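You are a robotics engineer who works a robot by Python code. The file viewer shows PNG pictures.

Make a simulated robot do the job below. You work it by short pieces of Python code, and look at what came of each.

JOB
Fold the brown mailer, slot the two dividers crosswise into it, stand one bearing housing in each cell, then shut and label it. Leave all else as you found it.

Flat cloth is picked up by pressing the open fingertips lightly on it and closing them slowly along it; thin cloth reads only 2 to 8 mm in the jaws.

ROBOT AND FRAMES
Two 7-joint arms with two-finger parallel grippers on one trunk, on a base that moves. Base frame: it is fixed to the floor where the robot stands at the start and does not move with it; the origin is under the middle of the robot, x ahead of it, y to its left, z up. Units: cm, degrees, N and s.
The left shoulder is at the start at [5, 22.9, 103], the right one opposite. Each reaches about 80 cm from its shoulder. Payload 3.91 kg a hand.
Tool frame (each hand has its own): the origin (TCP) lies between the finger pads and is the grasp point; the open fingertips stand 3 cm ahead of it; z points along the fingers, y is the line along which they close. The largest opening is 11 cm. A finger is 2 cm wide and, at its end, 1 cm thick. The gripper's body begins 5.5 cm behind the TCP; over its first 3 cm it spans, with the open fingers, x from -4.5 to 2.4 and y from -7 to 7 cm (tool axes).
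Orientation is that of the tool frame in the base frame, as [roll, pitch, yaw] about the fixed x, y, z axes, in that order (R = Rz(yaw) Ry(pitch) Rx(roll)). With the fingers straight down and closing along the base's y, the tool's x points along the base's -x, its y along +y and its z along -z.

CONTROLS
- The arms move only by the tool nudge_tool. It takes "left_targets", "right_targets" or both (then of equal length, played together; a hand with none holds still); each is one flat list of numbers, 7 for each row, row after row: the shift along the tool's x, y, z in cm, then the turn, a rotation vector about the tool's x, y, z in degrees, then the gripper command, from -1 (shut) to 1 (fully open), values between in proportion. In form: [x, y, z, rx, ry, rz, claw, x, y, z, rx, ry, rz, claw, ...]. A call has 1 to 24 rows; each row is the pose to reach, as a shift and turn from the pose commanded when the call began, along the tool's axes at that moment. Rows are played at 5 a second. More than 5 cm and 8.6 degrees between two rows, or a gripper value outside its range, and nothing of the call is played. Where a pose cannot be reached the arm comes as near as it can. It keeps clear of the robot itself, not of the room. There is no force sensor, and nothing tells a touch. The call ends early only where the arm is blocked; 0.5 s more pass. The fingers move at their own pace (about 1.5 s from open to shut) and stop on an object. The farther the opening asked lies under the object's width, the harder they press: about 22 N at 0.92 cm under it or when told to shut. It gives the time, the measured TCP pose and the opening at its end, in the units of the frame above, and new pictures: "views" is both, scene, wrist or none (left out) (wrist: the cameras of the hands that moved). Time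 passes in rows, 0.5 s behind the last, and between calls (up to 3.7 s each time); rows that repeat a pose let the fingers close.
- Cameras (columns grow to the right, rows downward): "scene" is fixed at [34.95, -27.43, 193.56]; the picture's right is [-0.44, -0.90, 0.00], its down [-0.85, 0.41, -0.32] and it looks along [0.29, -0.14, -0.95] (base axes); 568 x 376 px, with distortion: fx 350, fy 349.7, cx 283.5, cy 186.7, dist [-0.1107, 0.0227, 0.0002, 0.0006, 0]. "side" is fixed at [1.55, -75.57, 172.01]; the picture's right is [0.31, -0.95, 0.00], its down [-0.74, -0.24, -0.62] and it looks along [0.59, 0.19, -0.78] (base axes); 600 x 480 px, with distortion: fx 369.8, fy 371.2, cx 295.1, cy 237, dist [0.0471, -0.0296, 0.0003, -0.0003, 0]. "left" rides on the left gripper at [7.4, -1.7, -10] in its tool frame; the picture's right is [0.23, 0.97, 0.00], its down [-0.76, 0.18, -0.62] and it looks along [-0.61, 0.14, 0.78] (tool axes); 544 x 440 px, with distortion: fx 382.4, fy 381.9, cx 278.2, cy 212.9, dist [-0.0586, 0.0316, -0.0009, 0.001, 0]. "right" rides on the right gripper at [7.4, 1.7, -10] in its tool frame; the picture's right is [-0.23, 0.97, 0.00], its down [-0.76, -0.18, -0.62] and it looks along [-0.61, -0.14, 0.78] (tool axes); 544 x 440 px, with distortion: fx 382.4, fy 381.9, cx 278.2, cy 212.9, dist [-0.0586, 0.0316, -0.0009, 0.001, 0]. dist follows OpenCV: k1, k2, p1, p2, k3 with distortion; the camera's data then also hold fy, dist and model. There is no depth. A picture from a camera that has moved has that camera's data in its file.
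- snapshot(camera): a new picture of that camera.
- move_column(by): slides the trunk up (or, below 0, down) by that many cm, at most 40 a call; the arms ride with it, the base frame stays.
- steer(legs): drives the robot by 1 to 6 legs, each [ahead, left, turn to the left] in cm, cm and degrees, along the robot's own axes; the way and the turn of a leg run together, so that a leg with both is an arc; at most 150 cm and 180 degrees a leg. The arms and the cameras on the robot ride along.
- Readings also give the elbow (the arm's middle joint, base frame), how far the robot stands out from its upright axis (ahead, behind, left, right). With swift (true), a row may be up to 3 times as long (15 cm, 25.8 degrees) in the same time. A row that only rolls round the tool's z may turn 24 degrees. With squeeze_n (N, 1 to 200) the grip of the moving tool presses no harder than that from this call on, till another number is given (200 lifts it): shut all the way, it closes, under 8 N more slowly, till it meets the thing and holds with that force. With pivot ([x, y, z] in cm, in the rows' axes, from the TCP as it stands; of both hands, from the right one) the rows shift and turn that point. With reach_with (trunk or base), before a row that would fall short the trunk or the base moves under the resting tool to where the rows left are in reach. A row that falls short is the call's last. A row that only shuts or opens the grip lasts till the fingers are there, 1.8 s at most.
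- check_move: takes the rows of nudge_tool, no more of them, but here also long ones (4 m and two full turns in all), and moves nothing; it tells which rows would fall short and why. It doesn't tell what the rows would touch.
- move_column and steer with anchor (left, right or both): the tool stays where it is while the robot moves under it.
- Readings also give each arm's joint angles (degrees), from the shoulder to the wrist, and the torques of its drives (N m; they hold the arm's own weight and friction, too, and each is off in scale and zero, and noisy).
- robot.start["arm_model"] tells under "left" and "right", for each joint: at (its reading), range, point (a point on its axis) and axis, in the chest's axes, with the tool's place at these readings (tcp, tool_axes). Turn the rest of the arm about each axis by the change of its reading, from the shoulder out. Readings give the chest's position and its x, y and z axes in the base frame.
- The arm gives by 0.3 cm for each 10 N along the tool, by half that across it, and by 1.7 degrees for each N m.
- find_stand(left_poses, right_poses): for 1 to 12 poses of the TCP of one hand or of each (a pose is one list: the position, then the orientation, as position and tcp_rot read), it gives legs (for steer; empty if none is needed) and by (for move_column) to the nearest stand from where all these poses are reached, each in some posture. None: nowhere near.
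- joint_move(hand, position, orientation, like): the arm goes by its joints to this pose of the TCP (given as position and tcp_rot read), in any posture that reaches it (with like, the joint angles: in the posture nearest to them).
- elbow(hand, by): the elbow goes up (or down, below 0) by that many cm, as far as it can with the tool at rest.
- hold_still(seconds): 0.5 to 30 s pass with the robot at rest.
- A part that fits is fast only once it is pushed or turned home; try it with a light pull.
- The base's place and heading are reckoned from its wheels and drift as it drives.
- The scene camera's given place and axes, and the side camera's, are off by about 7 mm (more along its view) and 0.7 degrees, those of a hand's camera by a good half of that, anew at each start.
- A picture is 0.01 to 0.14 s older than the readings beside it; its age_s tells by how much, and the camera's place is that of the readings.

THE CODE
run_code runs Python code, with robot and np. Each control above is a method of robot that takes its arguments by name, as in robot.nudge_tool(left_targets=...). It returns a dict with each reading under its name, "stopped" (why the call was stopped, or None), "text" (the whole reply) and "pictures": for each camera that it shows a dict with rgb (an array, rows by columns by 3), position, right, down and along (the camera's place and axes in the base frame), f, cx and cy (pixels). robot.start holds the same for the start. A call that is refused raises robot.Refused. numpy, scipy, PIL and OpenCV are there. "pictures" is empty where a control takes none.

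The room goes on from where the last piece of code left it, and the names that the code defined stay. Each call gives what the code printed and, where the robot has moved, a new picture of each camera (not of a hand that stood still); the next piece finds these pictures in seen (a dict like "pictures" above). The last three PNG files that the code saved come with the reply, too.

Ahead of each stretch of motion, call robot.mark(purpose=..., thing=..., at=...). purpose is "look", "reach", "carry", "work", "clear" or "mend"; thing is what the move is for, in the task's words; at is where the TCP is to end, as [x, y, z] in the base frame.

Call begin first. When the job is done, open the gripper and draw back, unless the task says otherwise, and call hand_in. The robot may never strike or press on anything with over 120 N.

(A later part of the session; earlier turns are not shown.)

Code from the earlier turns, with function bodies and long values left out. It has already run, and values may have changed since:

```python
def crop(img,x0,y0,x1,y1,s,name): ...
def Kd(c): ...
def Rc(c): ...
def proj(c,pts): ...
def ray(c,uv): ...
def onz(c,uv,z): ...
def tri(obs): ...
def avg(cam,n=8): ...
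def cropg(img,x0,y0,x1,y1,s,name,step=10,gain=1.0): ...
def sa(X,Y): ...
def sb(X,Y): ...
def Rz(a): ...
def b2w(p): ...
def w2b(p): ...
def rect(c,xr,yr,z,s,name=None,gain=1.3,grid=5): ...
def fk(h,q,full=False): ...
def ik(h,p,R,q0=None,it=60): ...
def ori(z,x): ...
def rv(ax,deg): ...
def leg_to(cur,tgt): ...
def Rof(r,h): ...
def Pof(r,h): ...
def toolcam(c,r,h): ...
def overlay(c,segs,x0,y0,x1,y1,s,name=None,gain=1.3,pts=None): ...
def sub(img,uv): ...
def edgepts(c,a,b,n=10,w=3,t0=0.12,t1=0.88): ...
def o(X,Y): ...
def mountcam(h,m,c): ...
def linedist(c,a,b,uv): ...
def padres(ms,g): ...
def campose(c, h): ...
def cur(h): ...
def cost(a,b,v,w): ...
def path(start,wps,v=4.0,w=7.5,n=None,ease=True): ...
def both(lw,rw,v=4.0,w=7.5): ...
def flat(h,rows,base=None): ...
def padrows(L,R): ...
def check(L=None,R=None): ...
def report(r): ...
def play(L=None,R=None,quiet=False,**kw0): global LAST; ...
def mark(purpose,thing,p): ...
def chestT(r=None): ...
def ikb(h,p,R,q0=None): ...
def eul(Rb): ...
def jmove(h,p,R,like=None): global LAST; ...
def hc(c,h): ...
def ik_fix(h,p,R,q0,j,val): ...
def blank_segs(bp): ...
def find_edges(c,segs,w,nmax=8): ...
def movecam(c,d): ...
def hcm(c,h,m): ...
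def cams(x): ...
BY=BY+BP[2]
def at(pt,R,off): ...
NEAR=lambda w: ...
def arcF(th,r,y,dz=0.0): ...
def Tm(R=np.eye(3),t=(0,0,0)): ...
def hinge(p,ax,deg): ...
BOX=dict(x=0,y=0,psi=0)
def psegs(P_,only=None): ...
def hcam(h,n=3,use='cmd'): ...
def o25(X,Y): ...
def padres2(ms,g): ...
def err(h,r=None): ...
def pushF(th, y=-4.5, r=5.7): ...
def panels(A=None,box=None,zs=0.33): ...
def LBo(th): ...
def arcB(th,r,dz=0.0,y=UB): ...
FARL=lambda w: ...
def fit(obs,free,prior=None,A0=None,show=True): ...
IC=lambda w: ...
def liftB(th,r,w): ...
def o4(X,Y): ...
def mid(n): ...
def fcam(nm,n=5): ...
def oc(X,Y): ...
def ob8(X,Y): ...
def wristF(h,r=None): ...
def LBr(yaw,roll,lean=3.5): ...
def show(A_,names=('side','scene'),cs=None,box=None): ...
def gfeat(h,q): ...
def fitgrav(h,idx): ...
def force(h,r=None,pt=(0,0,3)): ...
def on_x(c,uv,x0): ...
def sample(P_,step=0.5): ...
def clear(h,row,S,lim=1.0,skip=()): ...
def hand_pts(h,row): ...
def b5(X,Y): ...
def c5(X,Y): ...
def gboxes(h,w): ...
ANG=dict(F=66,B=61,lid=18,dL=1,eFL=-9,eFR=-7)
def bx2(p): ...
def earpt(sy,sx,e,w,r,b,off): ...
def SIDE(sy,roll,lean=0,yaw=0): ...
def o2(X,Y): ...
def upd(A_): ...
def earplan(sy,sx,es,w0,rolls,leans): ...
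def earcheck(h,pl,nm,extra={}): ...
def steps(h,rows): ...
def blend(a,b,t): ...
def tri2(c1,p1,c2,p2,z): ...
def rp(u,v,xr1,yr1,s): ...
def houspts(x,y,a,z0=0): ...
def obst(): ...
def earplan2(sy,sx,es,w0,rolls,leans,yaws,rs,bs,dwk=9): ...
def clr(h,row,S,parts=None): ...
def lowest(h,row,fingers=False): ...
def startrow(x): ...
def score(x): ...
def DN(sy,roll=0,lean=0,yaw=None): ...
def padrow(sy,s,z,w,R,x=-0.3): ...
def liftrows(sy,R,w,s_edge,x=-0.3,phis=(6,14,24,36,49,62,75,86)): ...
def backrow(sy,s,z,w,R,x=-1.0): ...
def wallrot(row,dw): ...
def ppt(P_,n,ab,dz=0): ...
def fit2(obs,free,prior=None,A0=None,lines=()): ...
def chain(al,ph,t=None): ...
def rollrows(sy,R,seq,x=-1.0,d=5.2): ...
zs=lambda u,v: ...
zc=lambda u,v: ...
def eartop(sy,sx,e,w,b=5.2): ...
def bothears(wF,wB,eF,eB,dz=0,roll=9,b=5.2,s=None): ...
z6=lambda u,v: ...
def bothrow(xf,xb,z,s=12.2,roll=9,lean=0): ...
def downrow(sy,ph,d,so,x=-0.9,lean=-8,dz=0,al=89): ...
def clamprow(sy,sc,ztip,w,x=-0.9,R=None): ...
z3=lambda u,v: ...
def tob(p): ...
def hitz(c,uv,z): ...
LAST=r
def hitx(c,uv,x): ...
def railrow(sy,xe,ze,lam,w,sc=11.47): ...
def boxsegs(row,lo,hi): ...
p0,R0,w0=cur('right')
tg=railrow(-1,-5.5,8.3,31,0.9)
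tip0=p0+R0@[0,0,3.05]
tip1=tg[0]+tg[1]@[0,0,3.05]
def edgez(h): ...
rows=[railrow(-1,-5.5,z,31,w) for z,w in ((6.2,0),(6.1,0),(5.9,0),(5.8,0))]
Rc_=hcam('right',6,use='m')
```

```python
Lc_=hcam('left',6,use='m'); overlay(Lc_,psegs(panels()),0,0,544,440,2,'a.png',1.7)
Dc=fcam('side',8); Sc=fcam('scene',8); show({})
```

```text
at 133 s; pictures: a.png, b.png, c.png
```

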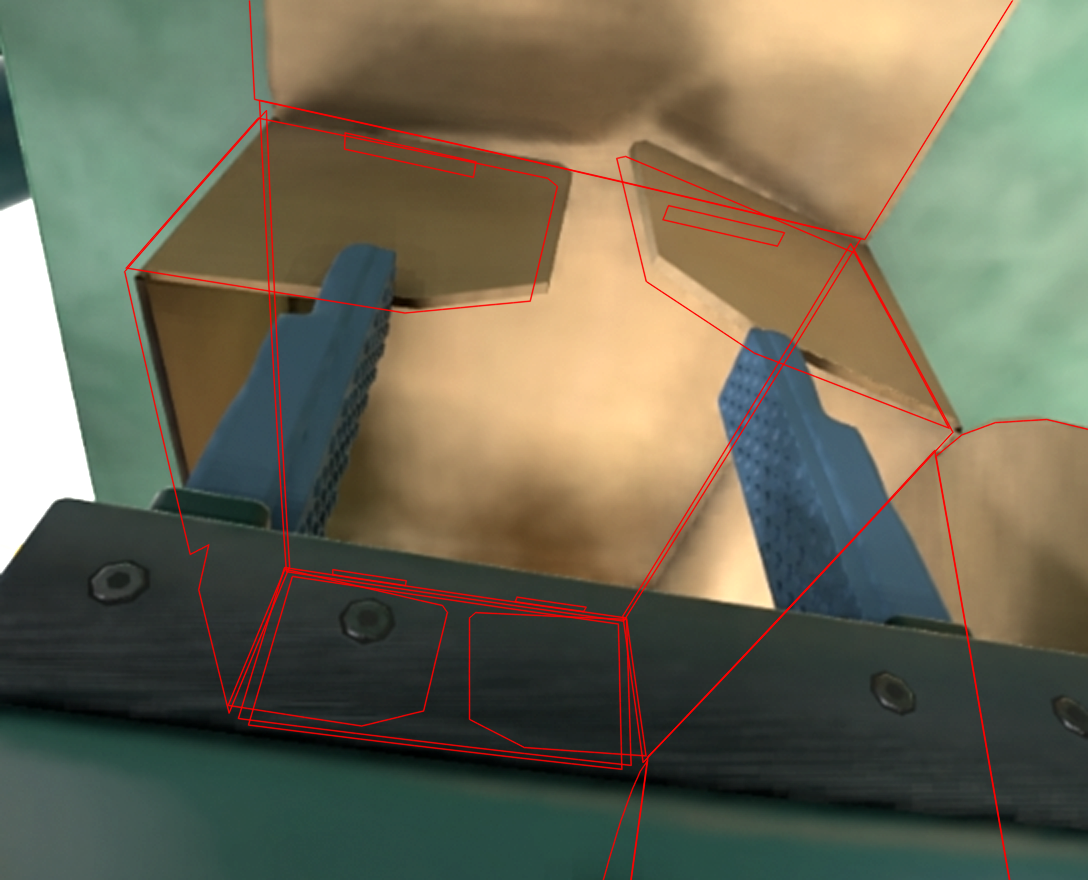

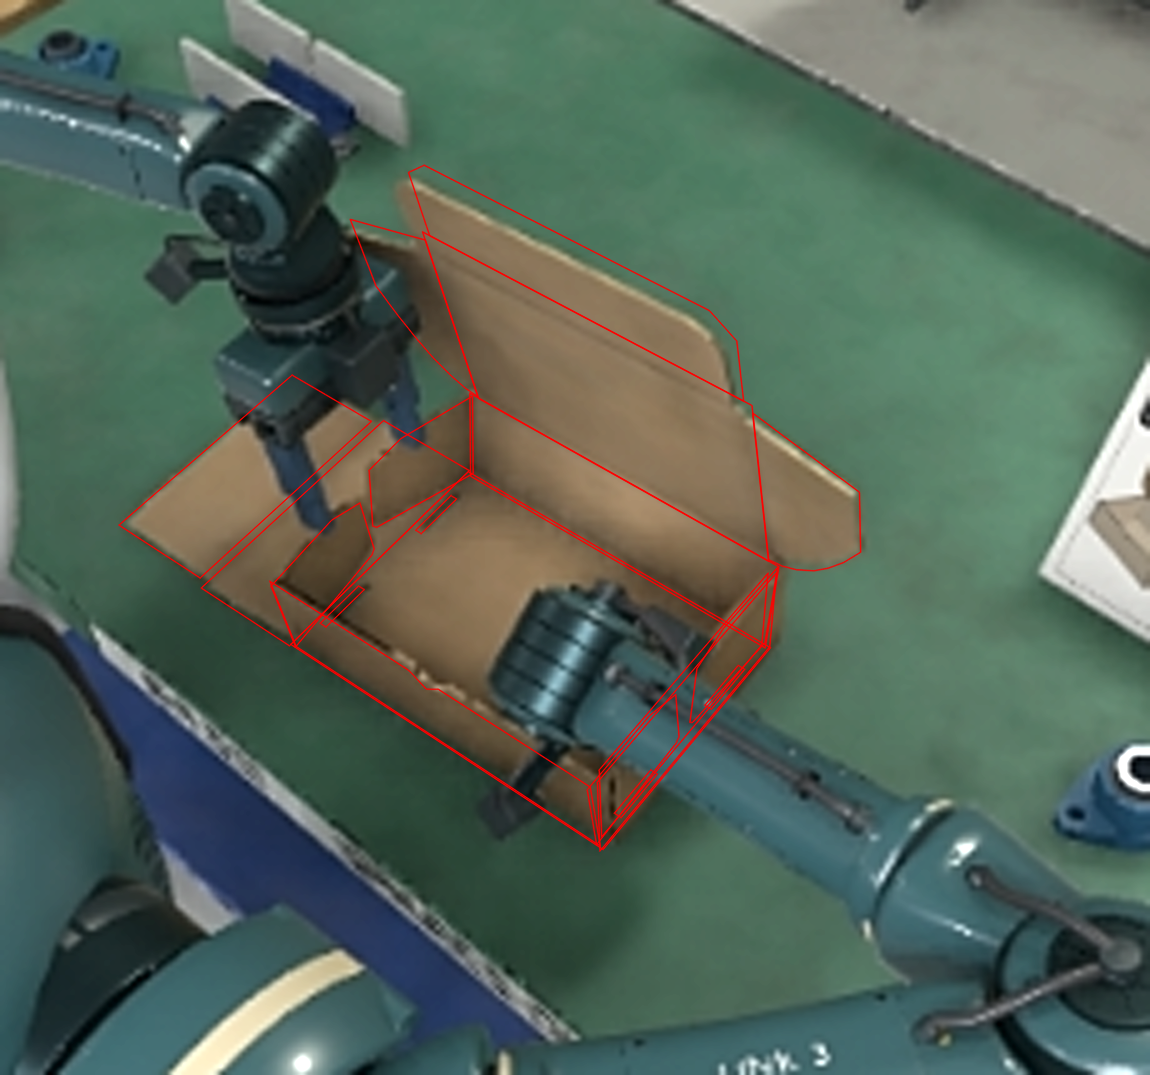

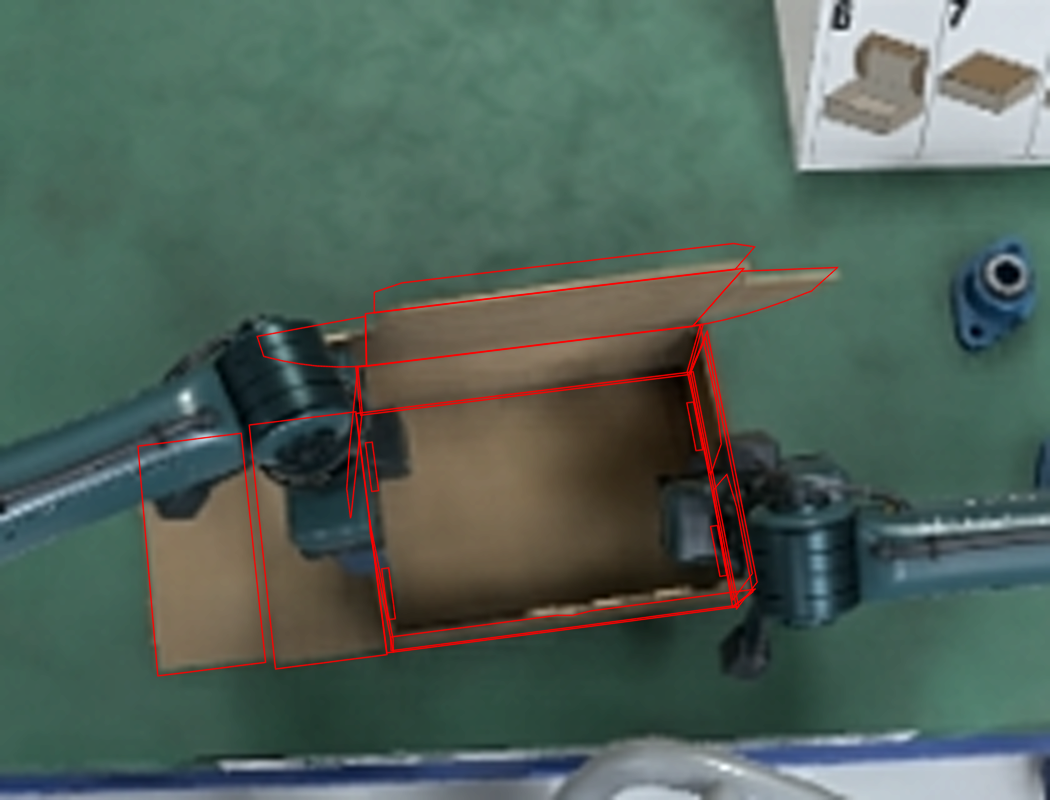

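```python
z4=lambda u,v:(110+(u+.5)/4-.5,100+(v+.5)/4-.5)
obs=[(Lc_,'eBL',(13.85,19.4,-0.25),o2(660,254)),(Lc_,'eBL',(8.95,19.4,-0.25),o2(635,142)),(Lc_,'eFL',(-13.85,19.4,-0.25),o2(548,283)),(Lc_,'eFL',(-8.95,19.4,-0.25),o2(571,172)),
     (Lc_,'F',(-15.65,11.45,-0.25),o2(134,275)),(Lc_,'B',(15.65,11.45,-0.1),o2(959,429)),(Lc_,'sL',(8.52,11.75),o2(866,241)),
     (Dc,'dR',(28.9,-17),b5(857,494)),(Dc,'tuck',(38.4,8.8),b5(410,180)),(Sc,'dR',(28.9,-17),c5(838,274)),(Dc,'iL',(-8,26.8),b5(126,531)),(Sc,'iL',(-8,26.8),c5(166,682)),
     (Rc_,'F',(-15.65,-11.45,0),z4(215,602),0.3),(Rc_,'iR',(-8,-19.7,-0.25),z4(455,700),0.2)]
A2=fit2(obs,['x','y','psi','F','B','eFL','eBL','lid'],A0={'tR':73,'iR':107},prior={'x':.6,'y':.5,'psi':2})
upd(A2); upd({'tR':73,'iR':107}); print(edgez('right'))
overlay(Rc_,psegs(panels()),110,100,370,320,4,'a.png',1.9)
Rm=Rz(BOX['psi']).T@Rz(BY).T@Rof(LAST,'right'); print(Rm.round(3))
```

```text
{'x': -13.48, 'y': -1.69, 'psi': 2.39, 'F': 86.16, 'B': 85.6, 'eFL': 84.82, 'eBL': 75.52, 'lid': 17.77} res [1.4 2.1 0.7 1.4 1.4 2.  2.8 0.9 0.5 0.1 1.5 2.  1.  1.2] []
[ -5.94 -11.51   7.67]
[[-0.856  0.005  0.517]
 [ 0.003  1.    -0.004]
 [-0.517 -0.001 -0.856]]
at 133 s; pictures: a.png
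```

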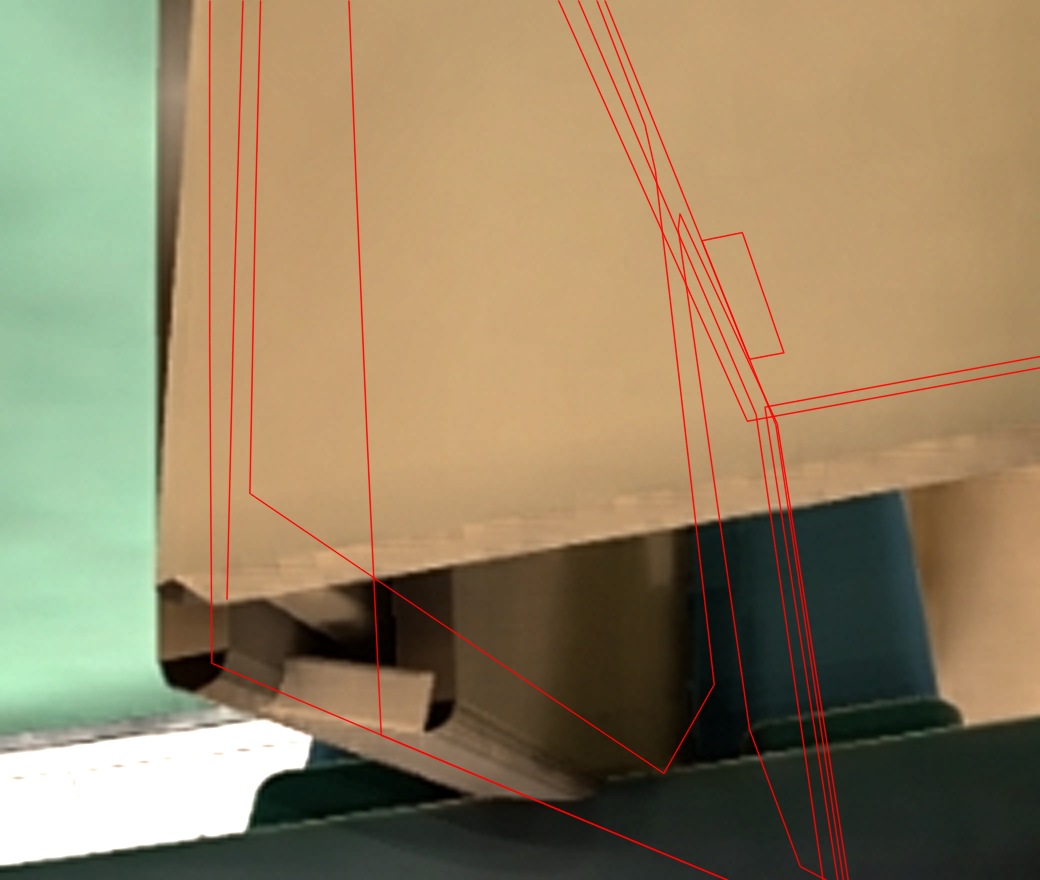

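```python
p,R,_=cur('right')
rows=[(p+[0,0,dz],R,0) for dz in (0.9,1.7,1.85,1.85)]
r=play(R=rows)
print(force('left'),force('right',pt=(2.4,0,-5.5)),edgez('right'))
Rc_=hcam('right',6,use='m'); overlay(Rc_,[],110,100,370,320,4,'a.png',1.9);
```

```text
left at [-14.38  10.81  10.31] err [-0.03 -0.17  0.4 ] rot err [-0.1 -0.  -0.2] w 7.09 q [99.8, 38.8, -94.2, 111.5, 100.3, -80.3, -16.3] tq [9.66, -1.09, 4.64, -1.04, -0.05, 0.23, -0.01] elbow [-25.  42.  29.]
right at [-13.96 -13.32   4.25] err [ 0.01 -0.19  0.12] rot err [-0.   0.1  0.1] w 0.89 q [95.5, 45.7, -106.3, 132.4, 52.9, -77.3, 91.6] tq [10.81, -0.79, 5.34, -0.17, -0.72, 0.2, 0.06] elbow [-27. -43.  27.]
clock 134.3 chest [-55.5   0.8  25.1] stopped: None
[-0.6  1.2  5.3] [-1.8 -1.9 -0.7] [ -5.88 -11.57   7.78]
at 134 s; pictures: scene, side, a.png
```

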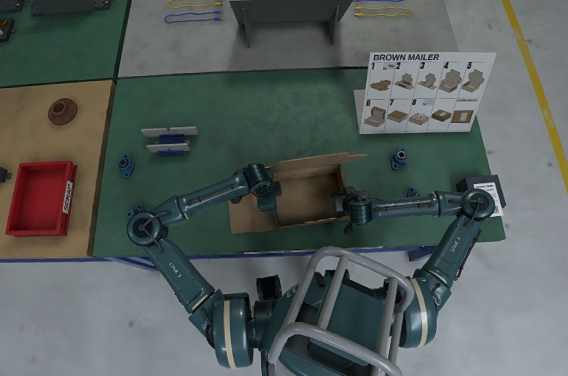

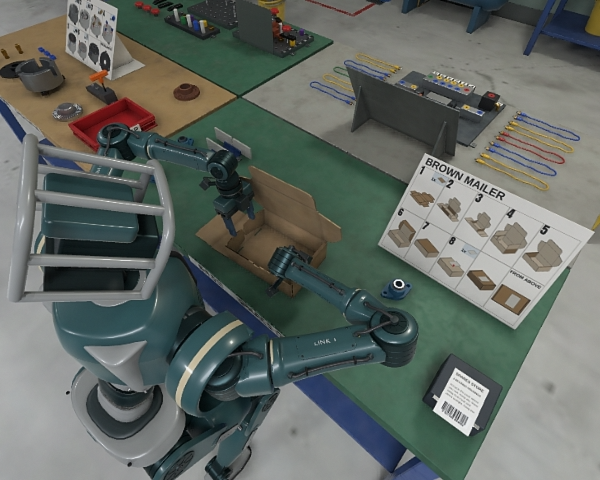

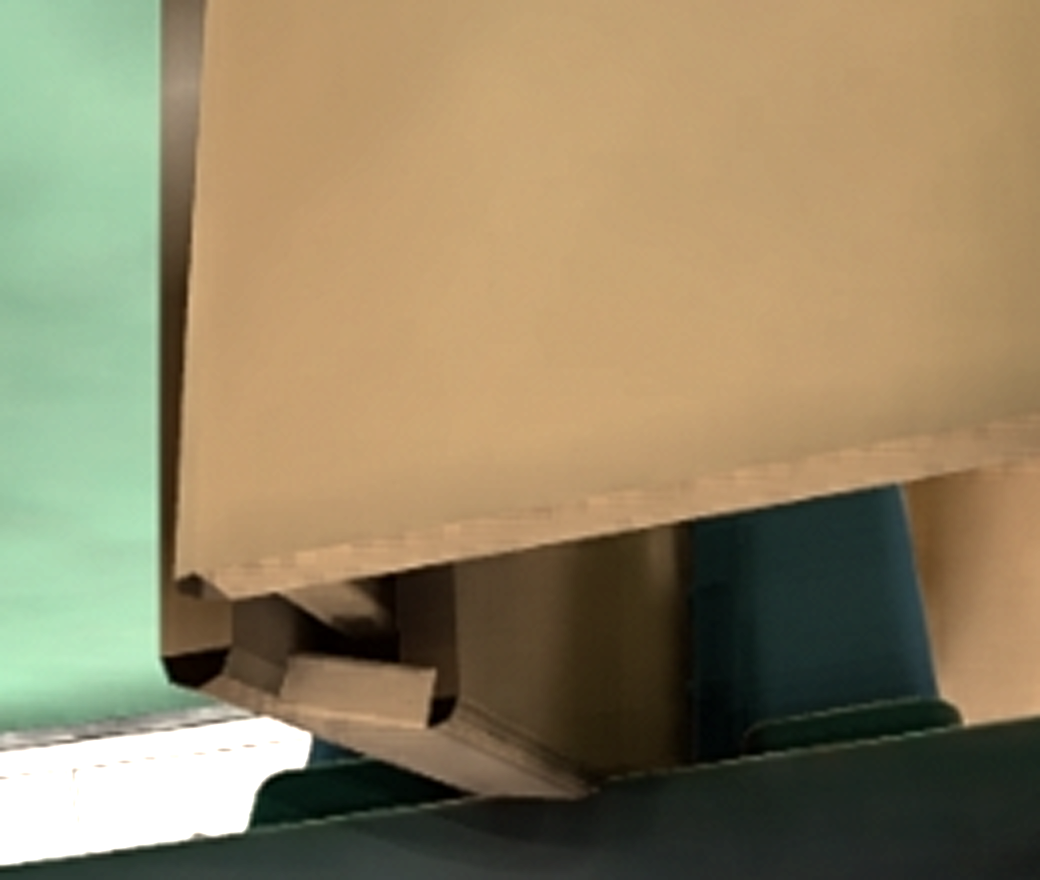

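```python
p,R,_=cur('right')
rows=[(p+[0,-0.1,dz],R,0.62) for dz in (-0.1,-0.6,-1.2,-1.7,-1.9)]
r=play(R=rows)
print(force('left'),force('right',pt=(2.4,0,-5.5)),edgez('right'))
Rc_=hcam('right',6,use='m'); overlay(Rc_,[],110,100,370,320,4,'a.png',1.9);
```

```text
left at [-14.39  10.82  10.31] err [-0.05 -0.17  0.4 ] rot err [-0.2 -0.2 -0.2] w 7.1 q [99.6, 38.8, -94.3, 111.4, 100.1, -80.1, -16.4] tq [9.39, -0.88, 4.26, 0.17, 0.57, -0.14, -0.01] elbow [-25.  42.  29.]
right at [-13.89 -13.3    3.78] err [ 0.09 -0.07  1.55] rot err [0.1 0.6 0.2] w 0.98 q [94.6, 45.7, -106.1, 131.6, 52.8, -76.9, 91.1] tq [-1.65, -1.84, -4.77, -0.87, 1.69, 0.91, 0.03] elbow [-27. -43.  26.]
clock 135.4 chest [-55.6   1.   25.1] stopped: None
[2.7 0.4 5. ] [ 1.4 -6.  38. ] [ -5.77 -11.57   7.35]
at 135 s; pictures: scene, right, side, a.png
```

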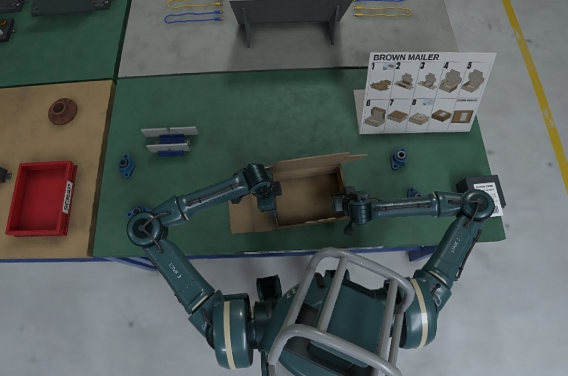

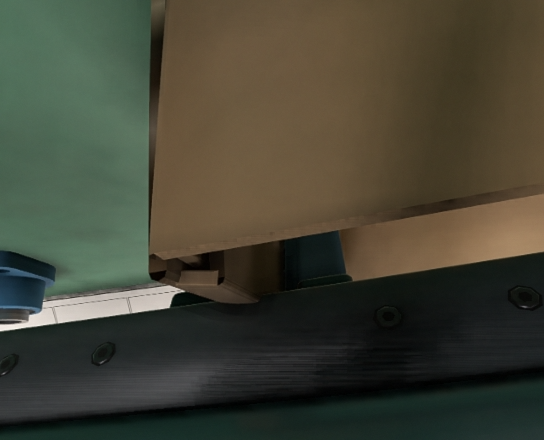

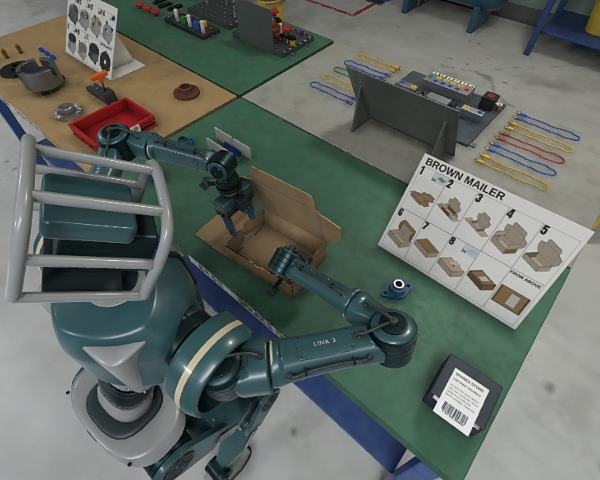

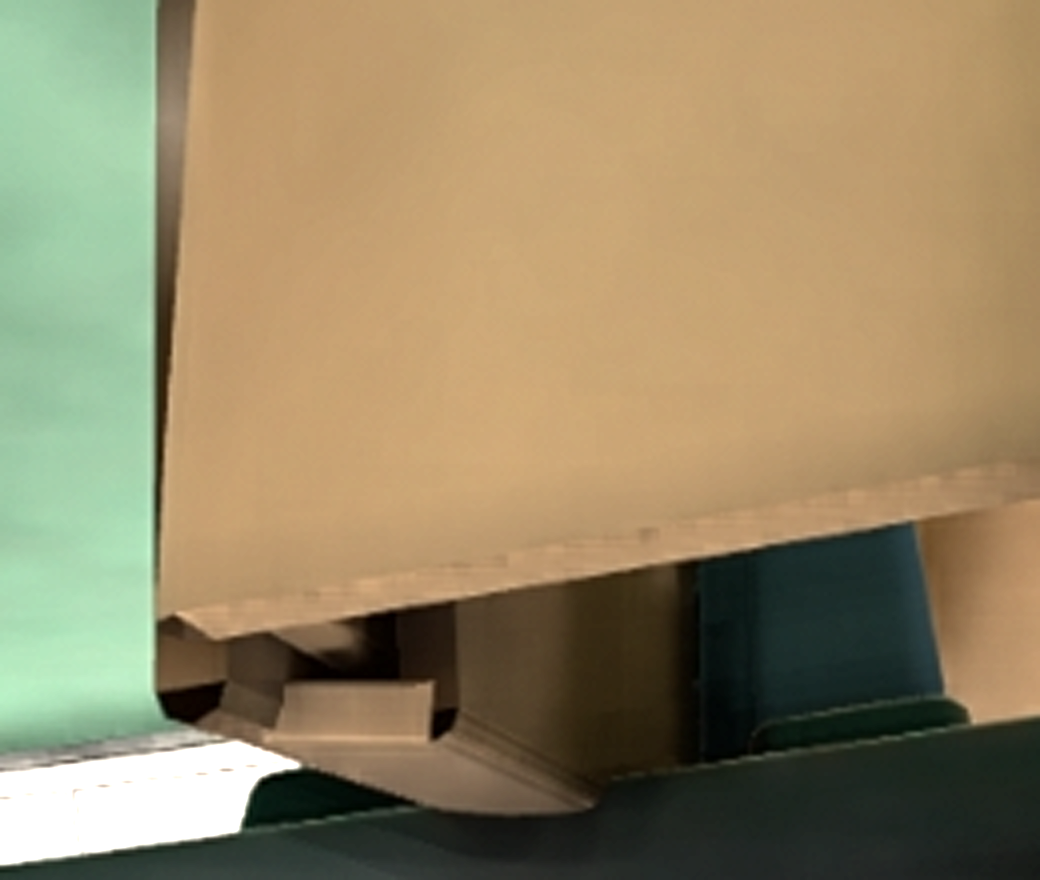

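```python
p,R,w=cur('right')
rows=[(p+[0,0,dz],R,w) for dz in (-0.45,-0.8)]
r=play(R=rows)
print(force('left'),force('right',pt=(2.4,0,-5.5)),edgez('right'))
Rc_=hcam('right',6,use='m'); overlay(Rc_,[],110,100,370,320,4,'a.png',1.9);
```

```text
left at [-14.44  10.82  10.31] err [-0.09 -0.16  0.4 ] rot err [-0.3 -0.4 -0.3] w 7.1 q [99.6, 38.8, -94.3, 111.4, 100.0, -80.1, -16.4] tq [9.49, -1.14, 4.65, 0.31, 0.6, -0.12, 0.06] elbow [-26.  42.  29.]
right at [-13.91 -13.2    3.68] err [0.06 0.04 2.25] rot err [0.1 1.4 0.1] w 0.99 q [94.4, 45.7, -106.0, 131.2, 53.6, -76.6, 90.6] tq [-6.24, -3.09, -8.84, -0.05, 2.46, 1.3, 0.1] elbow [-27. -43.  26.]
clock 136.1 chest [-55.6   1.   25.1] stopped: None
[2.8 0.4 4. ] [ 2.7 -9.  53.6] [ -5.74 -11.46   7.32]
at 136 s; pictures: scene, side, a.png
```

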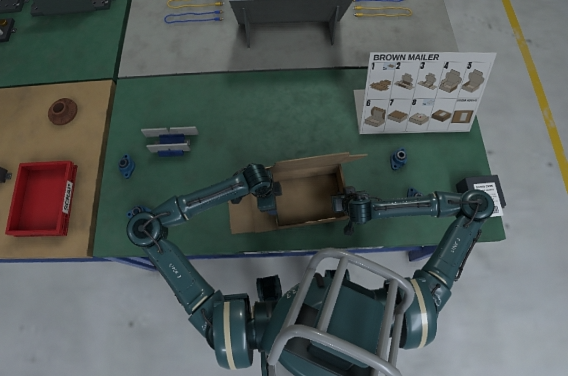

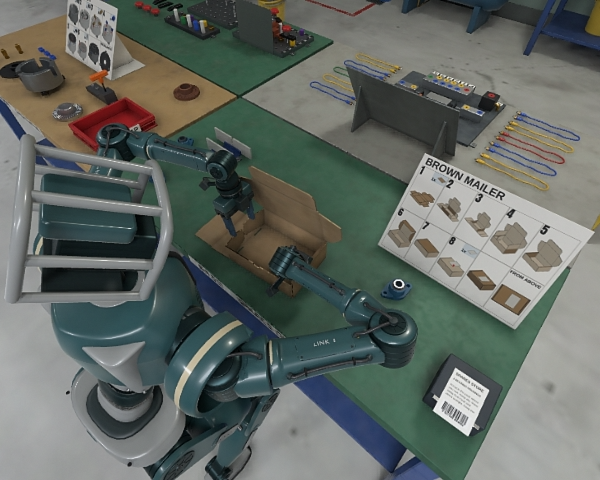

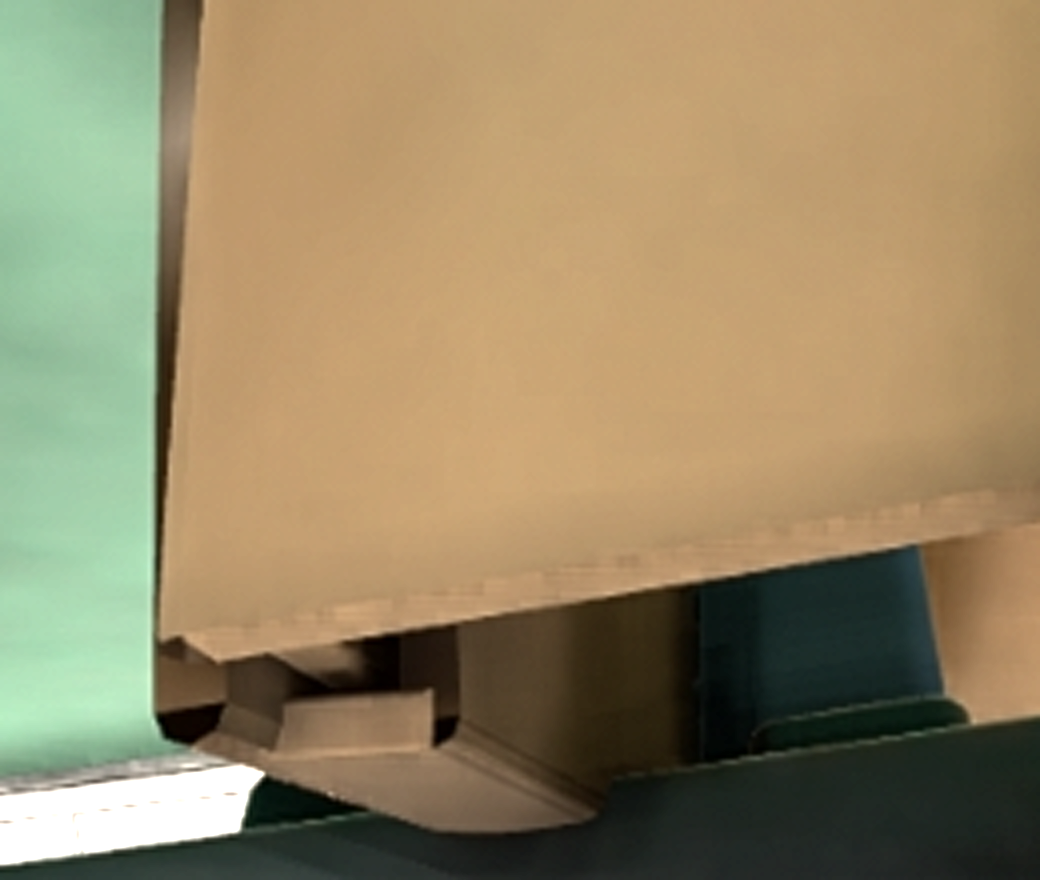

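```python
p,R,w=cur('right')
rows=[(p+[0,0,dz],R,w_) for dz,w_ in ((1.2,w),(2.4,2.0),(3.3,2.0),(3.5,2.0))]
mark('work','brown mailer: check that the right tabs hold',rows[-1][0])
r=play(R=rows)
print(force('left'),force('right',pt=(2.4,0,-5.5)),edgez('right'))
Rc_=hcam('right',6,use='m'); overlay(Rc_,[],110,100,370,320,4,'a.png',1.9);
```

```text
left at [-14.46  10.88  10.24] err [-0.11 -0.11  0.33] rot err [-0.1 -0.1 -0.4] w 7.15 q [99.7, 38.8, -94.3, 111.6, 100.1, -80.1, -16.3] tq [9.85, -0.45, 4.57, -0.87, 0.02, 0.07, 0.0] elbow [-26.  42.  29.]
right at [-14.16 -13.36   5.02] err [-0.19 -0.13  0.09] rot err [-0.2 -0.   0.1] w 1.97 q [96.5, 46.1, -105.9, 132.9, 53.9, -77.7, 91.2] tq [10.36, 0.43, 4.73, 0.11, -0.57, -0.02, 0.07] elbow [-28. -43.  27.]
clock 137.4 chest [-55.4   1.   25.2] stopped: None
[-0.1  0.5  4.9] [-0.8 -0.   0.1] [ -6.08 -11.6    8.54]
at 137 s; pictures: scene, right, side, a.png
```

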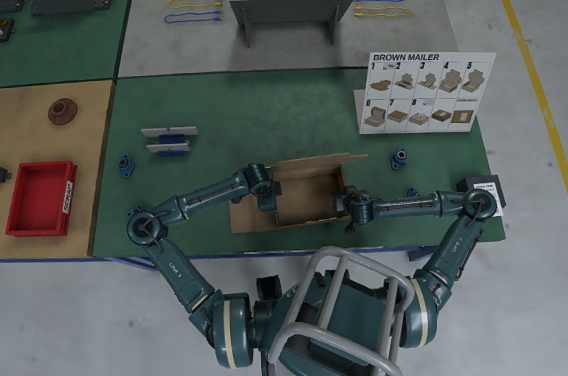

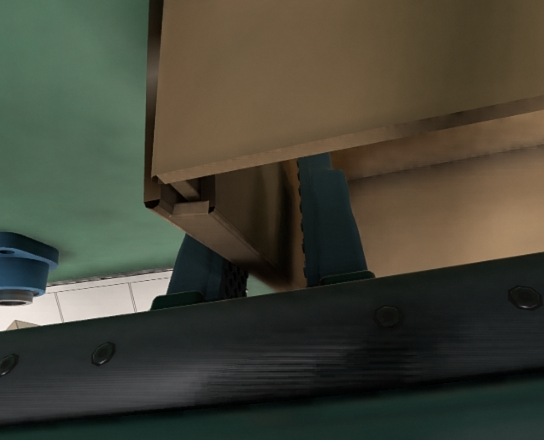

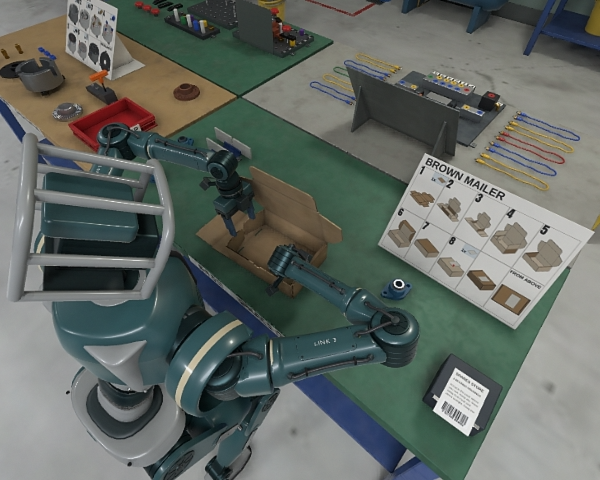

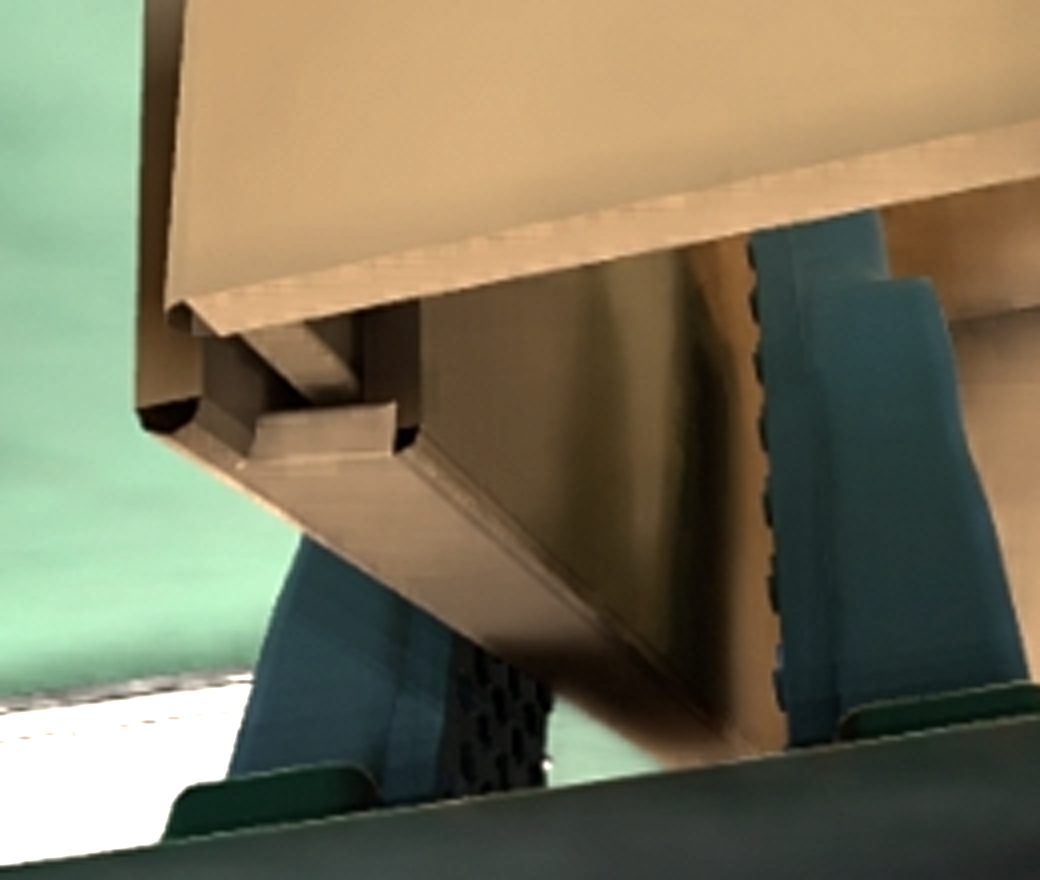

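```python
ANG.update(sR=90,tR=83,iR=97,B=84,F=84)
p,R,w=cur('right')
rowsR=[(p+[0,0,-0.3],R,0)]*2+[(p+[0,0,dz],R,0) for dz in (-0.5,-1.0,-1.4)]
R1L=DN(1,4); W1=7.5
pl0,Rl0,wl0=cur('left')
preL=padrow(1,27.6,2.0,W1,R1L)
lw=[(pl0+[-0.3,0.3,1.8],Rl0,wl0),(pl0+[-1.2,5.5,2.6],blend(Rl0,R1L,.25),W1),(preL[0]+[-0.5,-2.0,4.5],blend(Rl0,R1L,.7),W1),preL]
rowsL=[cur('left')]*2+path('left',lw,v=3.5,w=8.2)
S={**sample(panels())}; q=None
for row in rowsL:
    q,er,_,el,mg=ikb('left',row[0],row[1],q); print(row[0].round(1),round(mg),clear('left',row,S,1.5))
check(L=rowsL,R=rowsR)
```

```text
[-14.3  11.    9.9] 32 rail/lid:0.7 housing/lid:0.8 wrist/tuck:1.3 f-/eFL:-0.3 f+/eBL:-0.5 rail/dL:0.0 housing/dL:0.0
[-14.3  11.    9.9] 32 rail/lid:0.7 housing/lid:0.8 wrist/tuck:1.3 f-/eFL:-0.3 f+/eBL:-0.5 rail/dL:0.0 housing/dL:0.0
[-14.6  11.2  11.6] 31 rail/lid:0.8 housing/lid:0.9 wrist/tuck:1.5 f-/eFL:1.2 f+/eBL:1.1 rail/dL:0.0 housing/dL:0.2
[-15.1  12.7  12.2] 30 rail/dL:0.1 housing/dL:0.6
[-15.4  14.9  12.4] 28 rail/dL:0.5 housing/dL:1.1
[-15.5  16.6  12.5] 27 
[-15.5  17.6  12.3] 27 
[-15.5  18.4  11.9] 27 
[-15.4  19.1  11.3] 27 
[-15.4  19.7  10.6] 26 
[-15.3  20.3   9.9] 26 
[-15.2  20.9   8.9] 27 
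[-15.   21.5   7.6] 27 
[-14.9  22.1   6.1] 27 
[-14.8  22.3   5.3] 28 
15 rows: every row is in reach
at 137 s; pictures: scene, side
```

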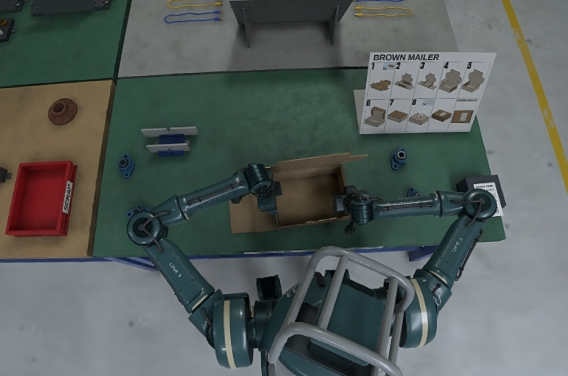

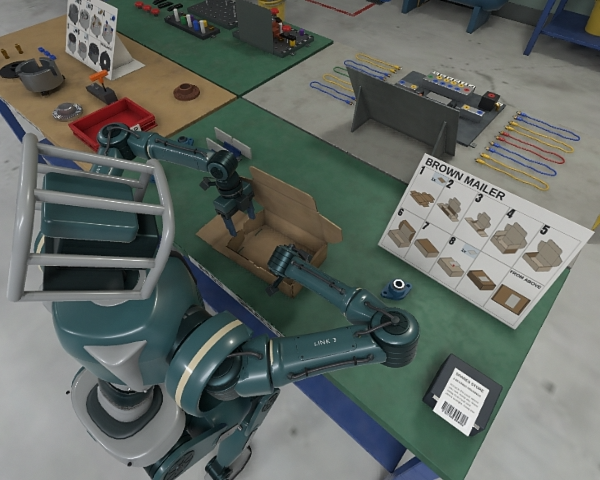

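```python
lw=[(pl0+[-0.7,0.3,1.8],Rl0,wl0),(pl0+[-1.6,5.5,2.6],blend(Rl0,R1L,.25),W1),(preL[0]+[-0.6,-2.0,4.5],blend(Rl0,R1L,.7),W1),preL]
rowsL=[cur('left')]*1+path('left',lw,v=3.5,w=8.2)
mark('reach','brown mailer: edge of the left side panel (right hand holds the box)',rowsL[-1][0])
r=play(L=rowsL,R=rowsR)
print(force('left'),force('right',pt=(0,0,0)),edgez('right'))
Dc=fcam('side'); Sc=fcam('scene'); show({},names=('side',))
Lc_=hcam('left',use='m'); overlay(Lc_,psegs(panels()),0,0,544,440,2,'a.png',1.4)
rect(Lc_,(-24,-3),(5,30),0.33,40,'c.png',1.4,grid=1000);
```

```text
left at [-14.92  22.42   5.35] err [-0.13  0.07  0.05] rot err [-0.1  0.1 -0.1] w 7.51 q [99.0, 55.5, -103.7, 115.9, 94.0, -78.7, 61.4] tq [10.97, -0.6, 5.98, -0.15, -0.03, 0.08, 0.05] elbow [-32.  48.  28.]
right at [-14.05 -13.25   4.72] err [-0.08 -0.01  1.19] rot err [-0.2 -0.7  0.3] w 0.91 q [95.0, 45.7, -106.5, 132.5, 51.4, -77.5, 91.9] tq [1.63, -1.49, -3.1, -0.54, 1.46, 0.99, 0.12] elbow [-27. -43.  27.]
clock 140.7 chest [-55.6   0.8  25.8] stopped: None
[-0.4 -0.2 -0.3] [-5.8 -4.9 30.2] [ -6.01 -11.49   8.18]
at 141 s; pictures: scene, right, left, side, b.png, a.png, c.png
```

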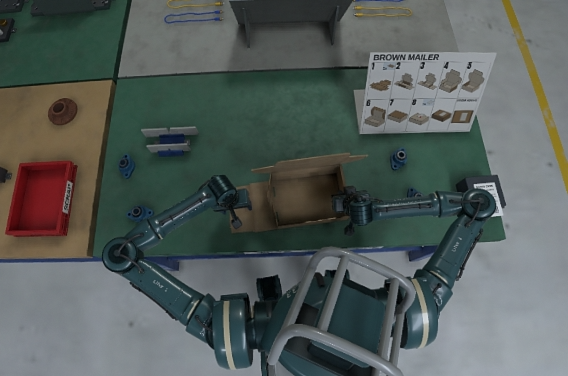

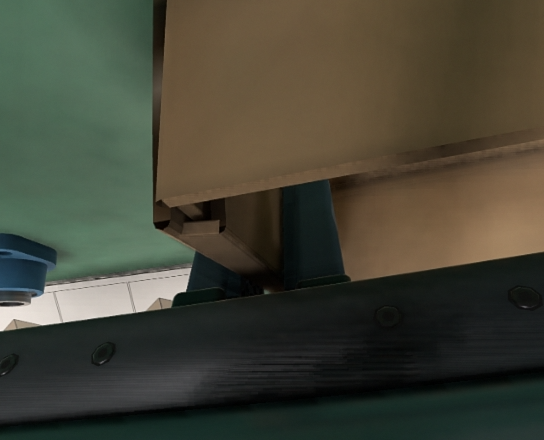

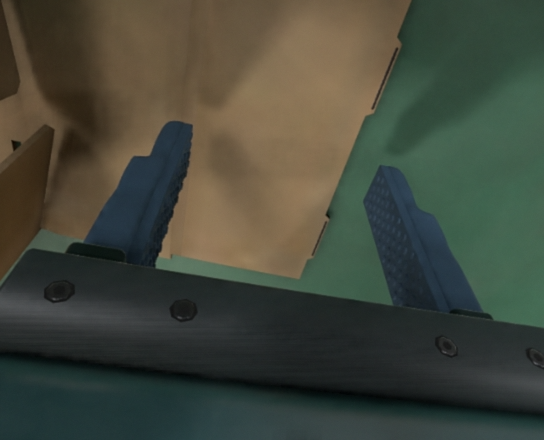

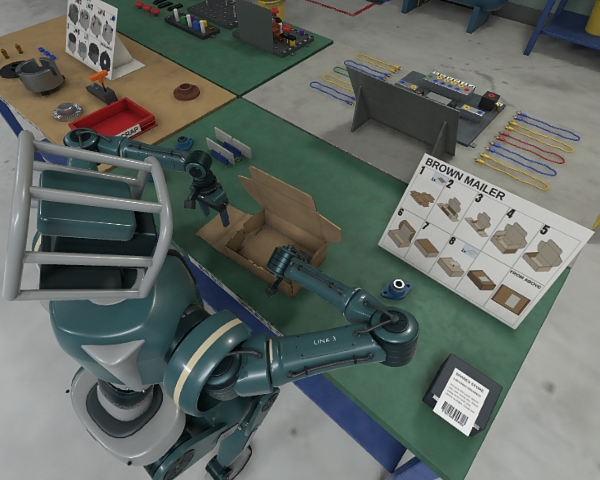

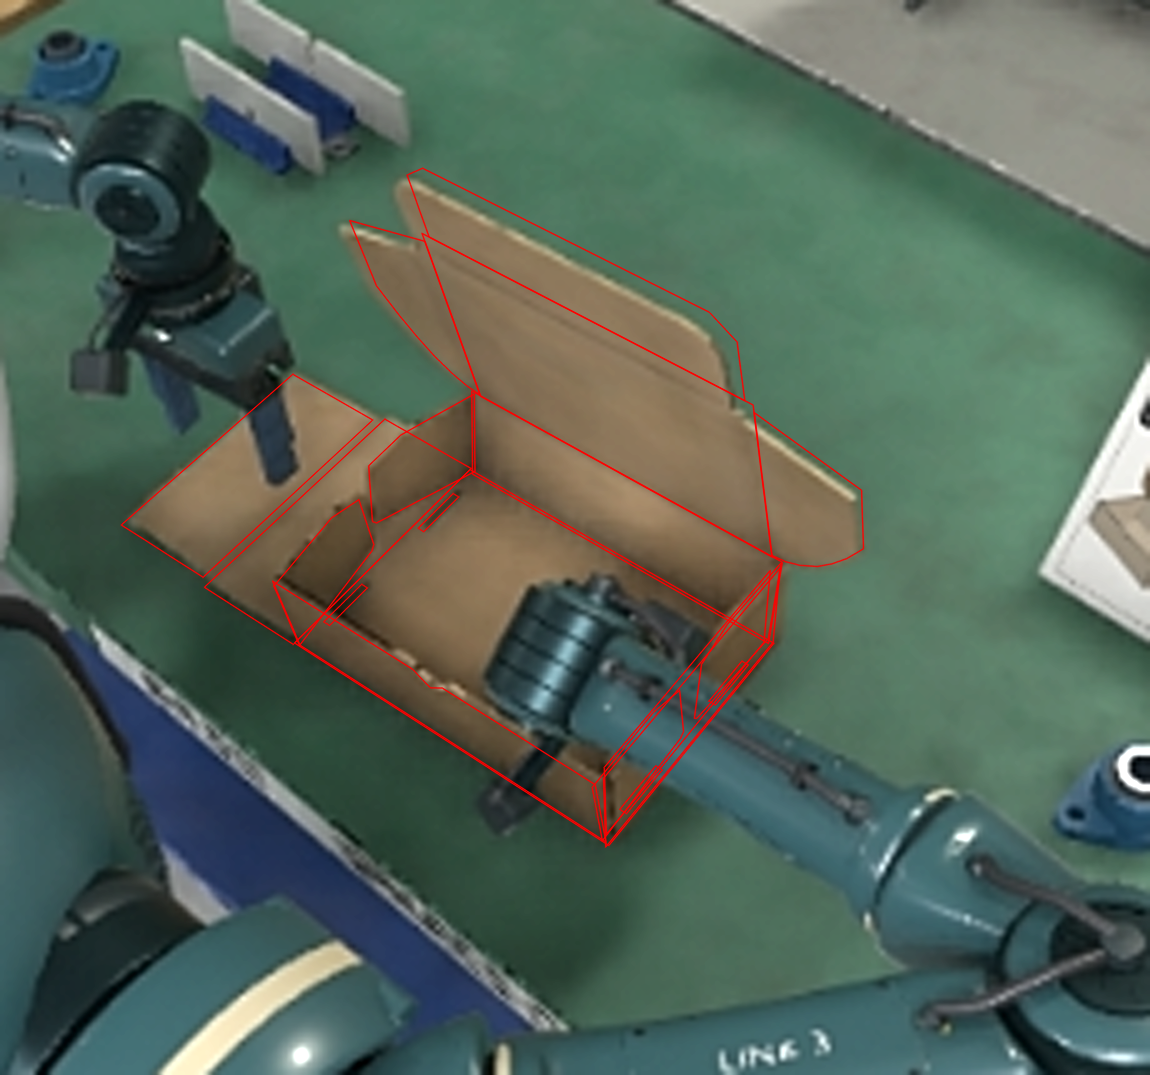

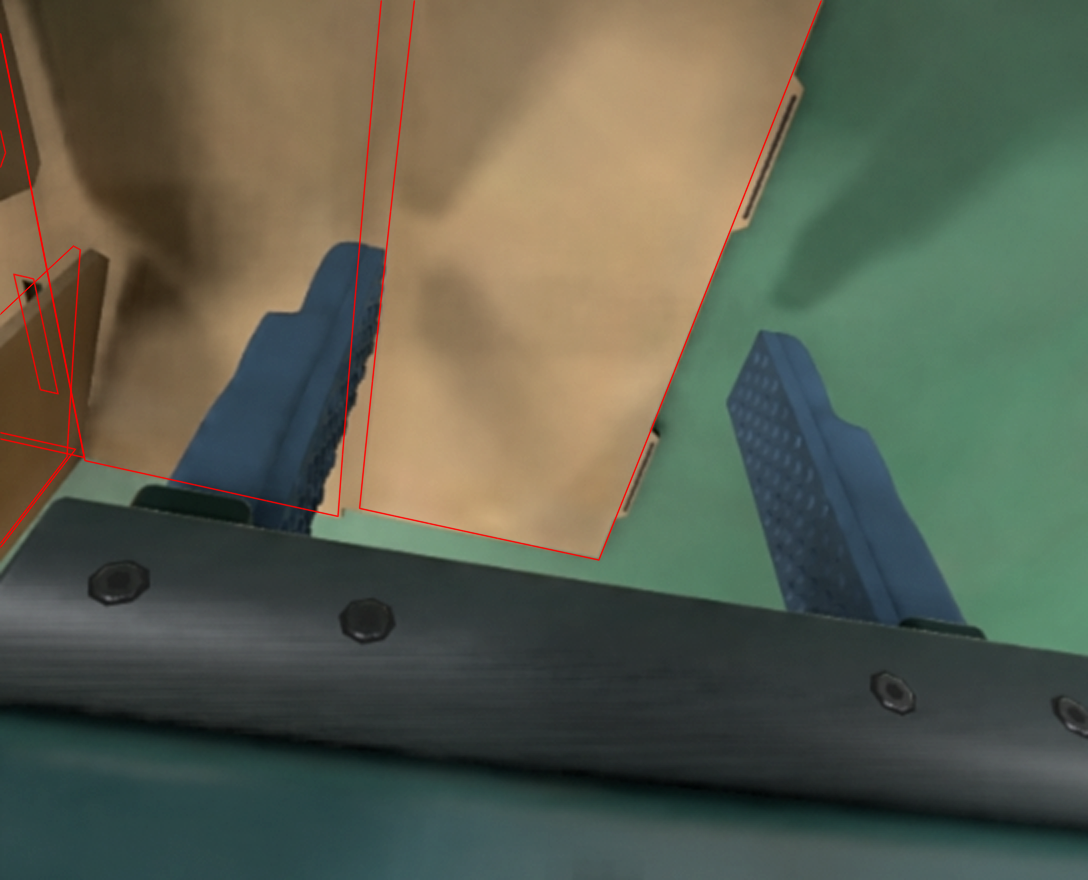

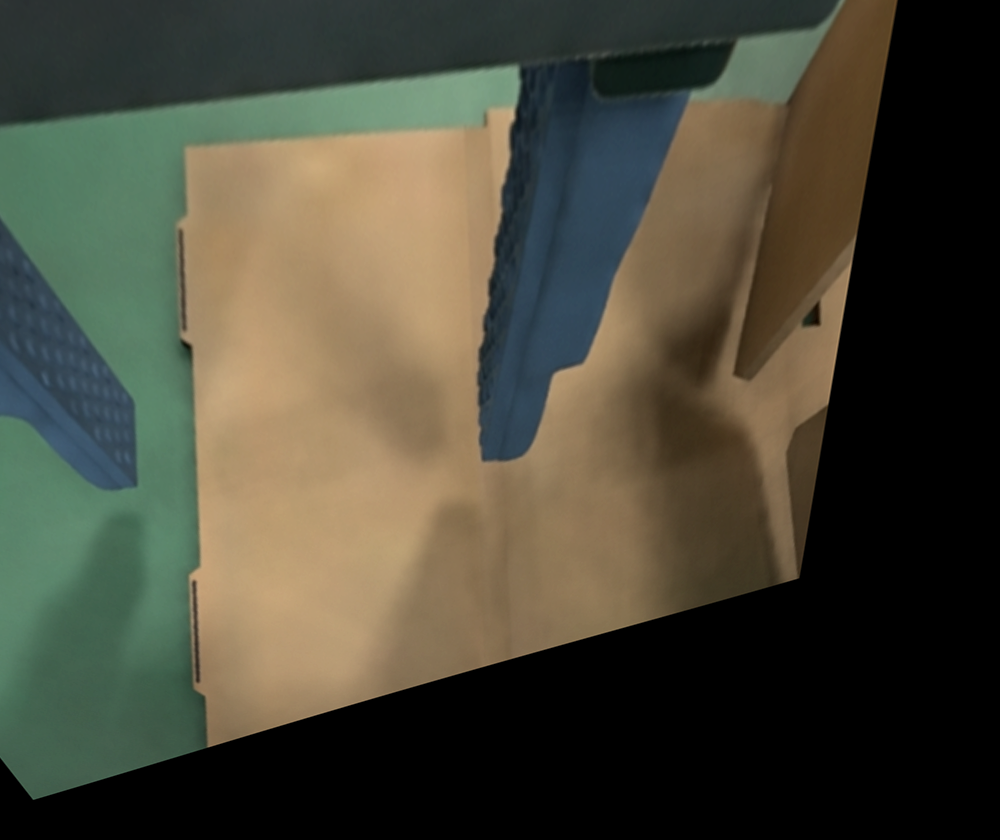

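```python
ANG.update(B=86,F=86)
rows=liftrows(1,R1L,W1,26.72)
mark('work','brown mailer: crease the left inner wall up',rows[-1][0])
r=play(L=rows)
print(force('left',pt=(0,3.75,3)),force('right',pt=(0,0,0)))
Dc=fcam('side'); Sc=fcam('scene'); A_={'tL':15,'iL':72}; show(A_,names=('side',))
Lc_=hcam('left',use='m'); overlay(Lc_,psegs(panels(A_)),0,0,544,440,2,'a.png',1.4);
```

```text
left at [-14.56  14.36  10.38] err [-0.11 -0.04  0.04] rot err [0.3 0.  0.3] w 7.63 q [103.1, 41.5, -98.8, 112.6, 100.2, -82.8, 72.2] tq [10.97, -1.78, 6.53, -1.27, 0.03, 0.58, 0.02] elbow [-27.  43.  31.]
right at [-14.05 -13.27   4.71] err [-0.07 -0.03  1.18] rot err [-0.2 -0.8  0.3] w 0.91 q [95.0, 45.8, -106.4, 132.6, 51.4, -77.5, 91.9] tq [1.29, -1.33, -2.49, -0.19, 1.39, 1.15, 0.14] elbow [-27. -43.  27.]
clock 143.6 chest [-55.5   1.   25.7] stopped: None
[-0.9  2.2  0.1] [-5.2 -5.8 28.6]
at 144 s; pictures: scene, left, side, b.png, a.png
```

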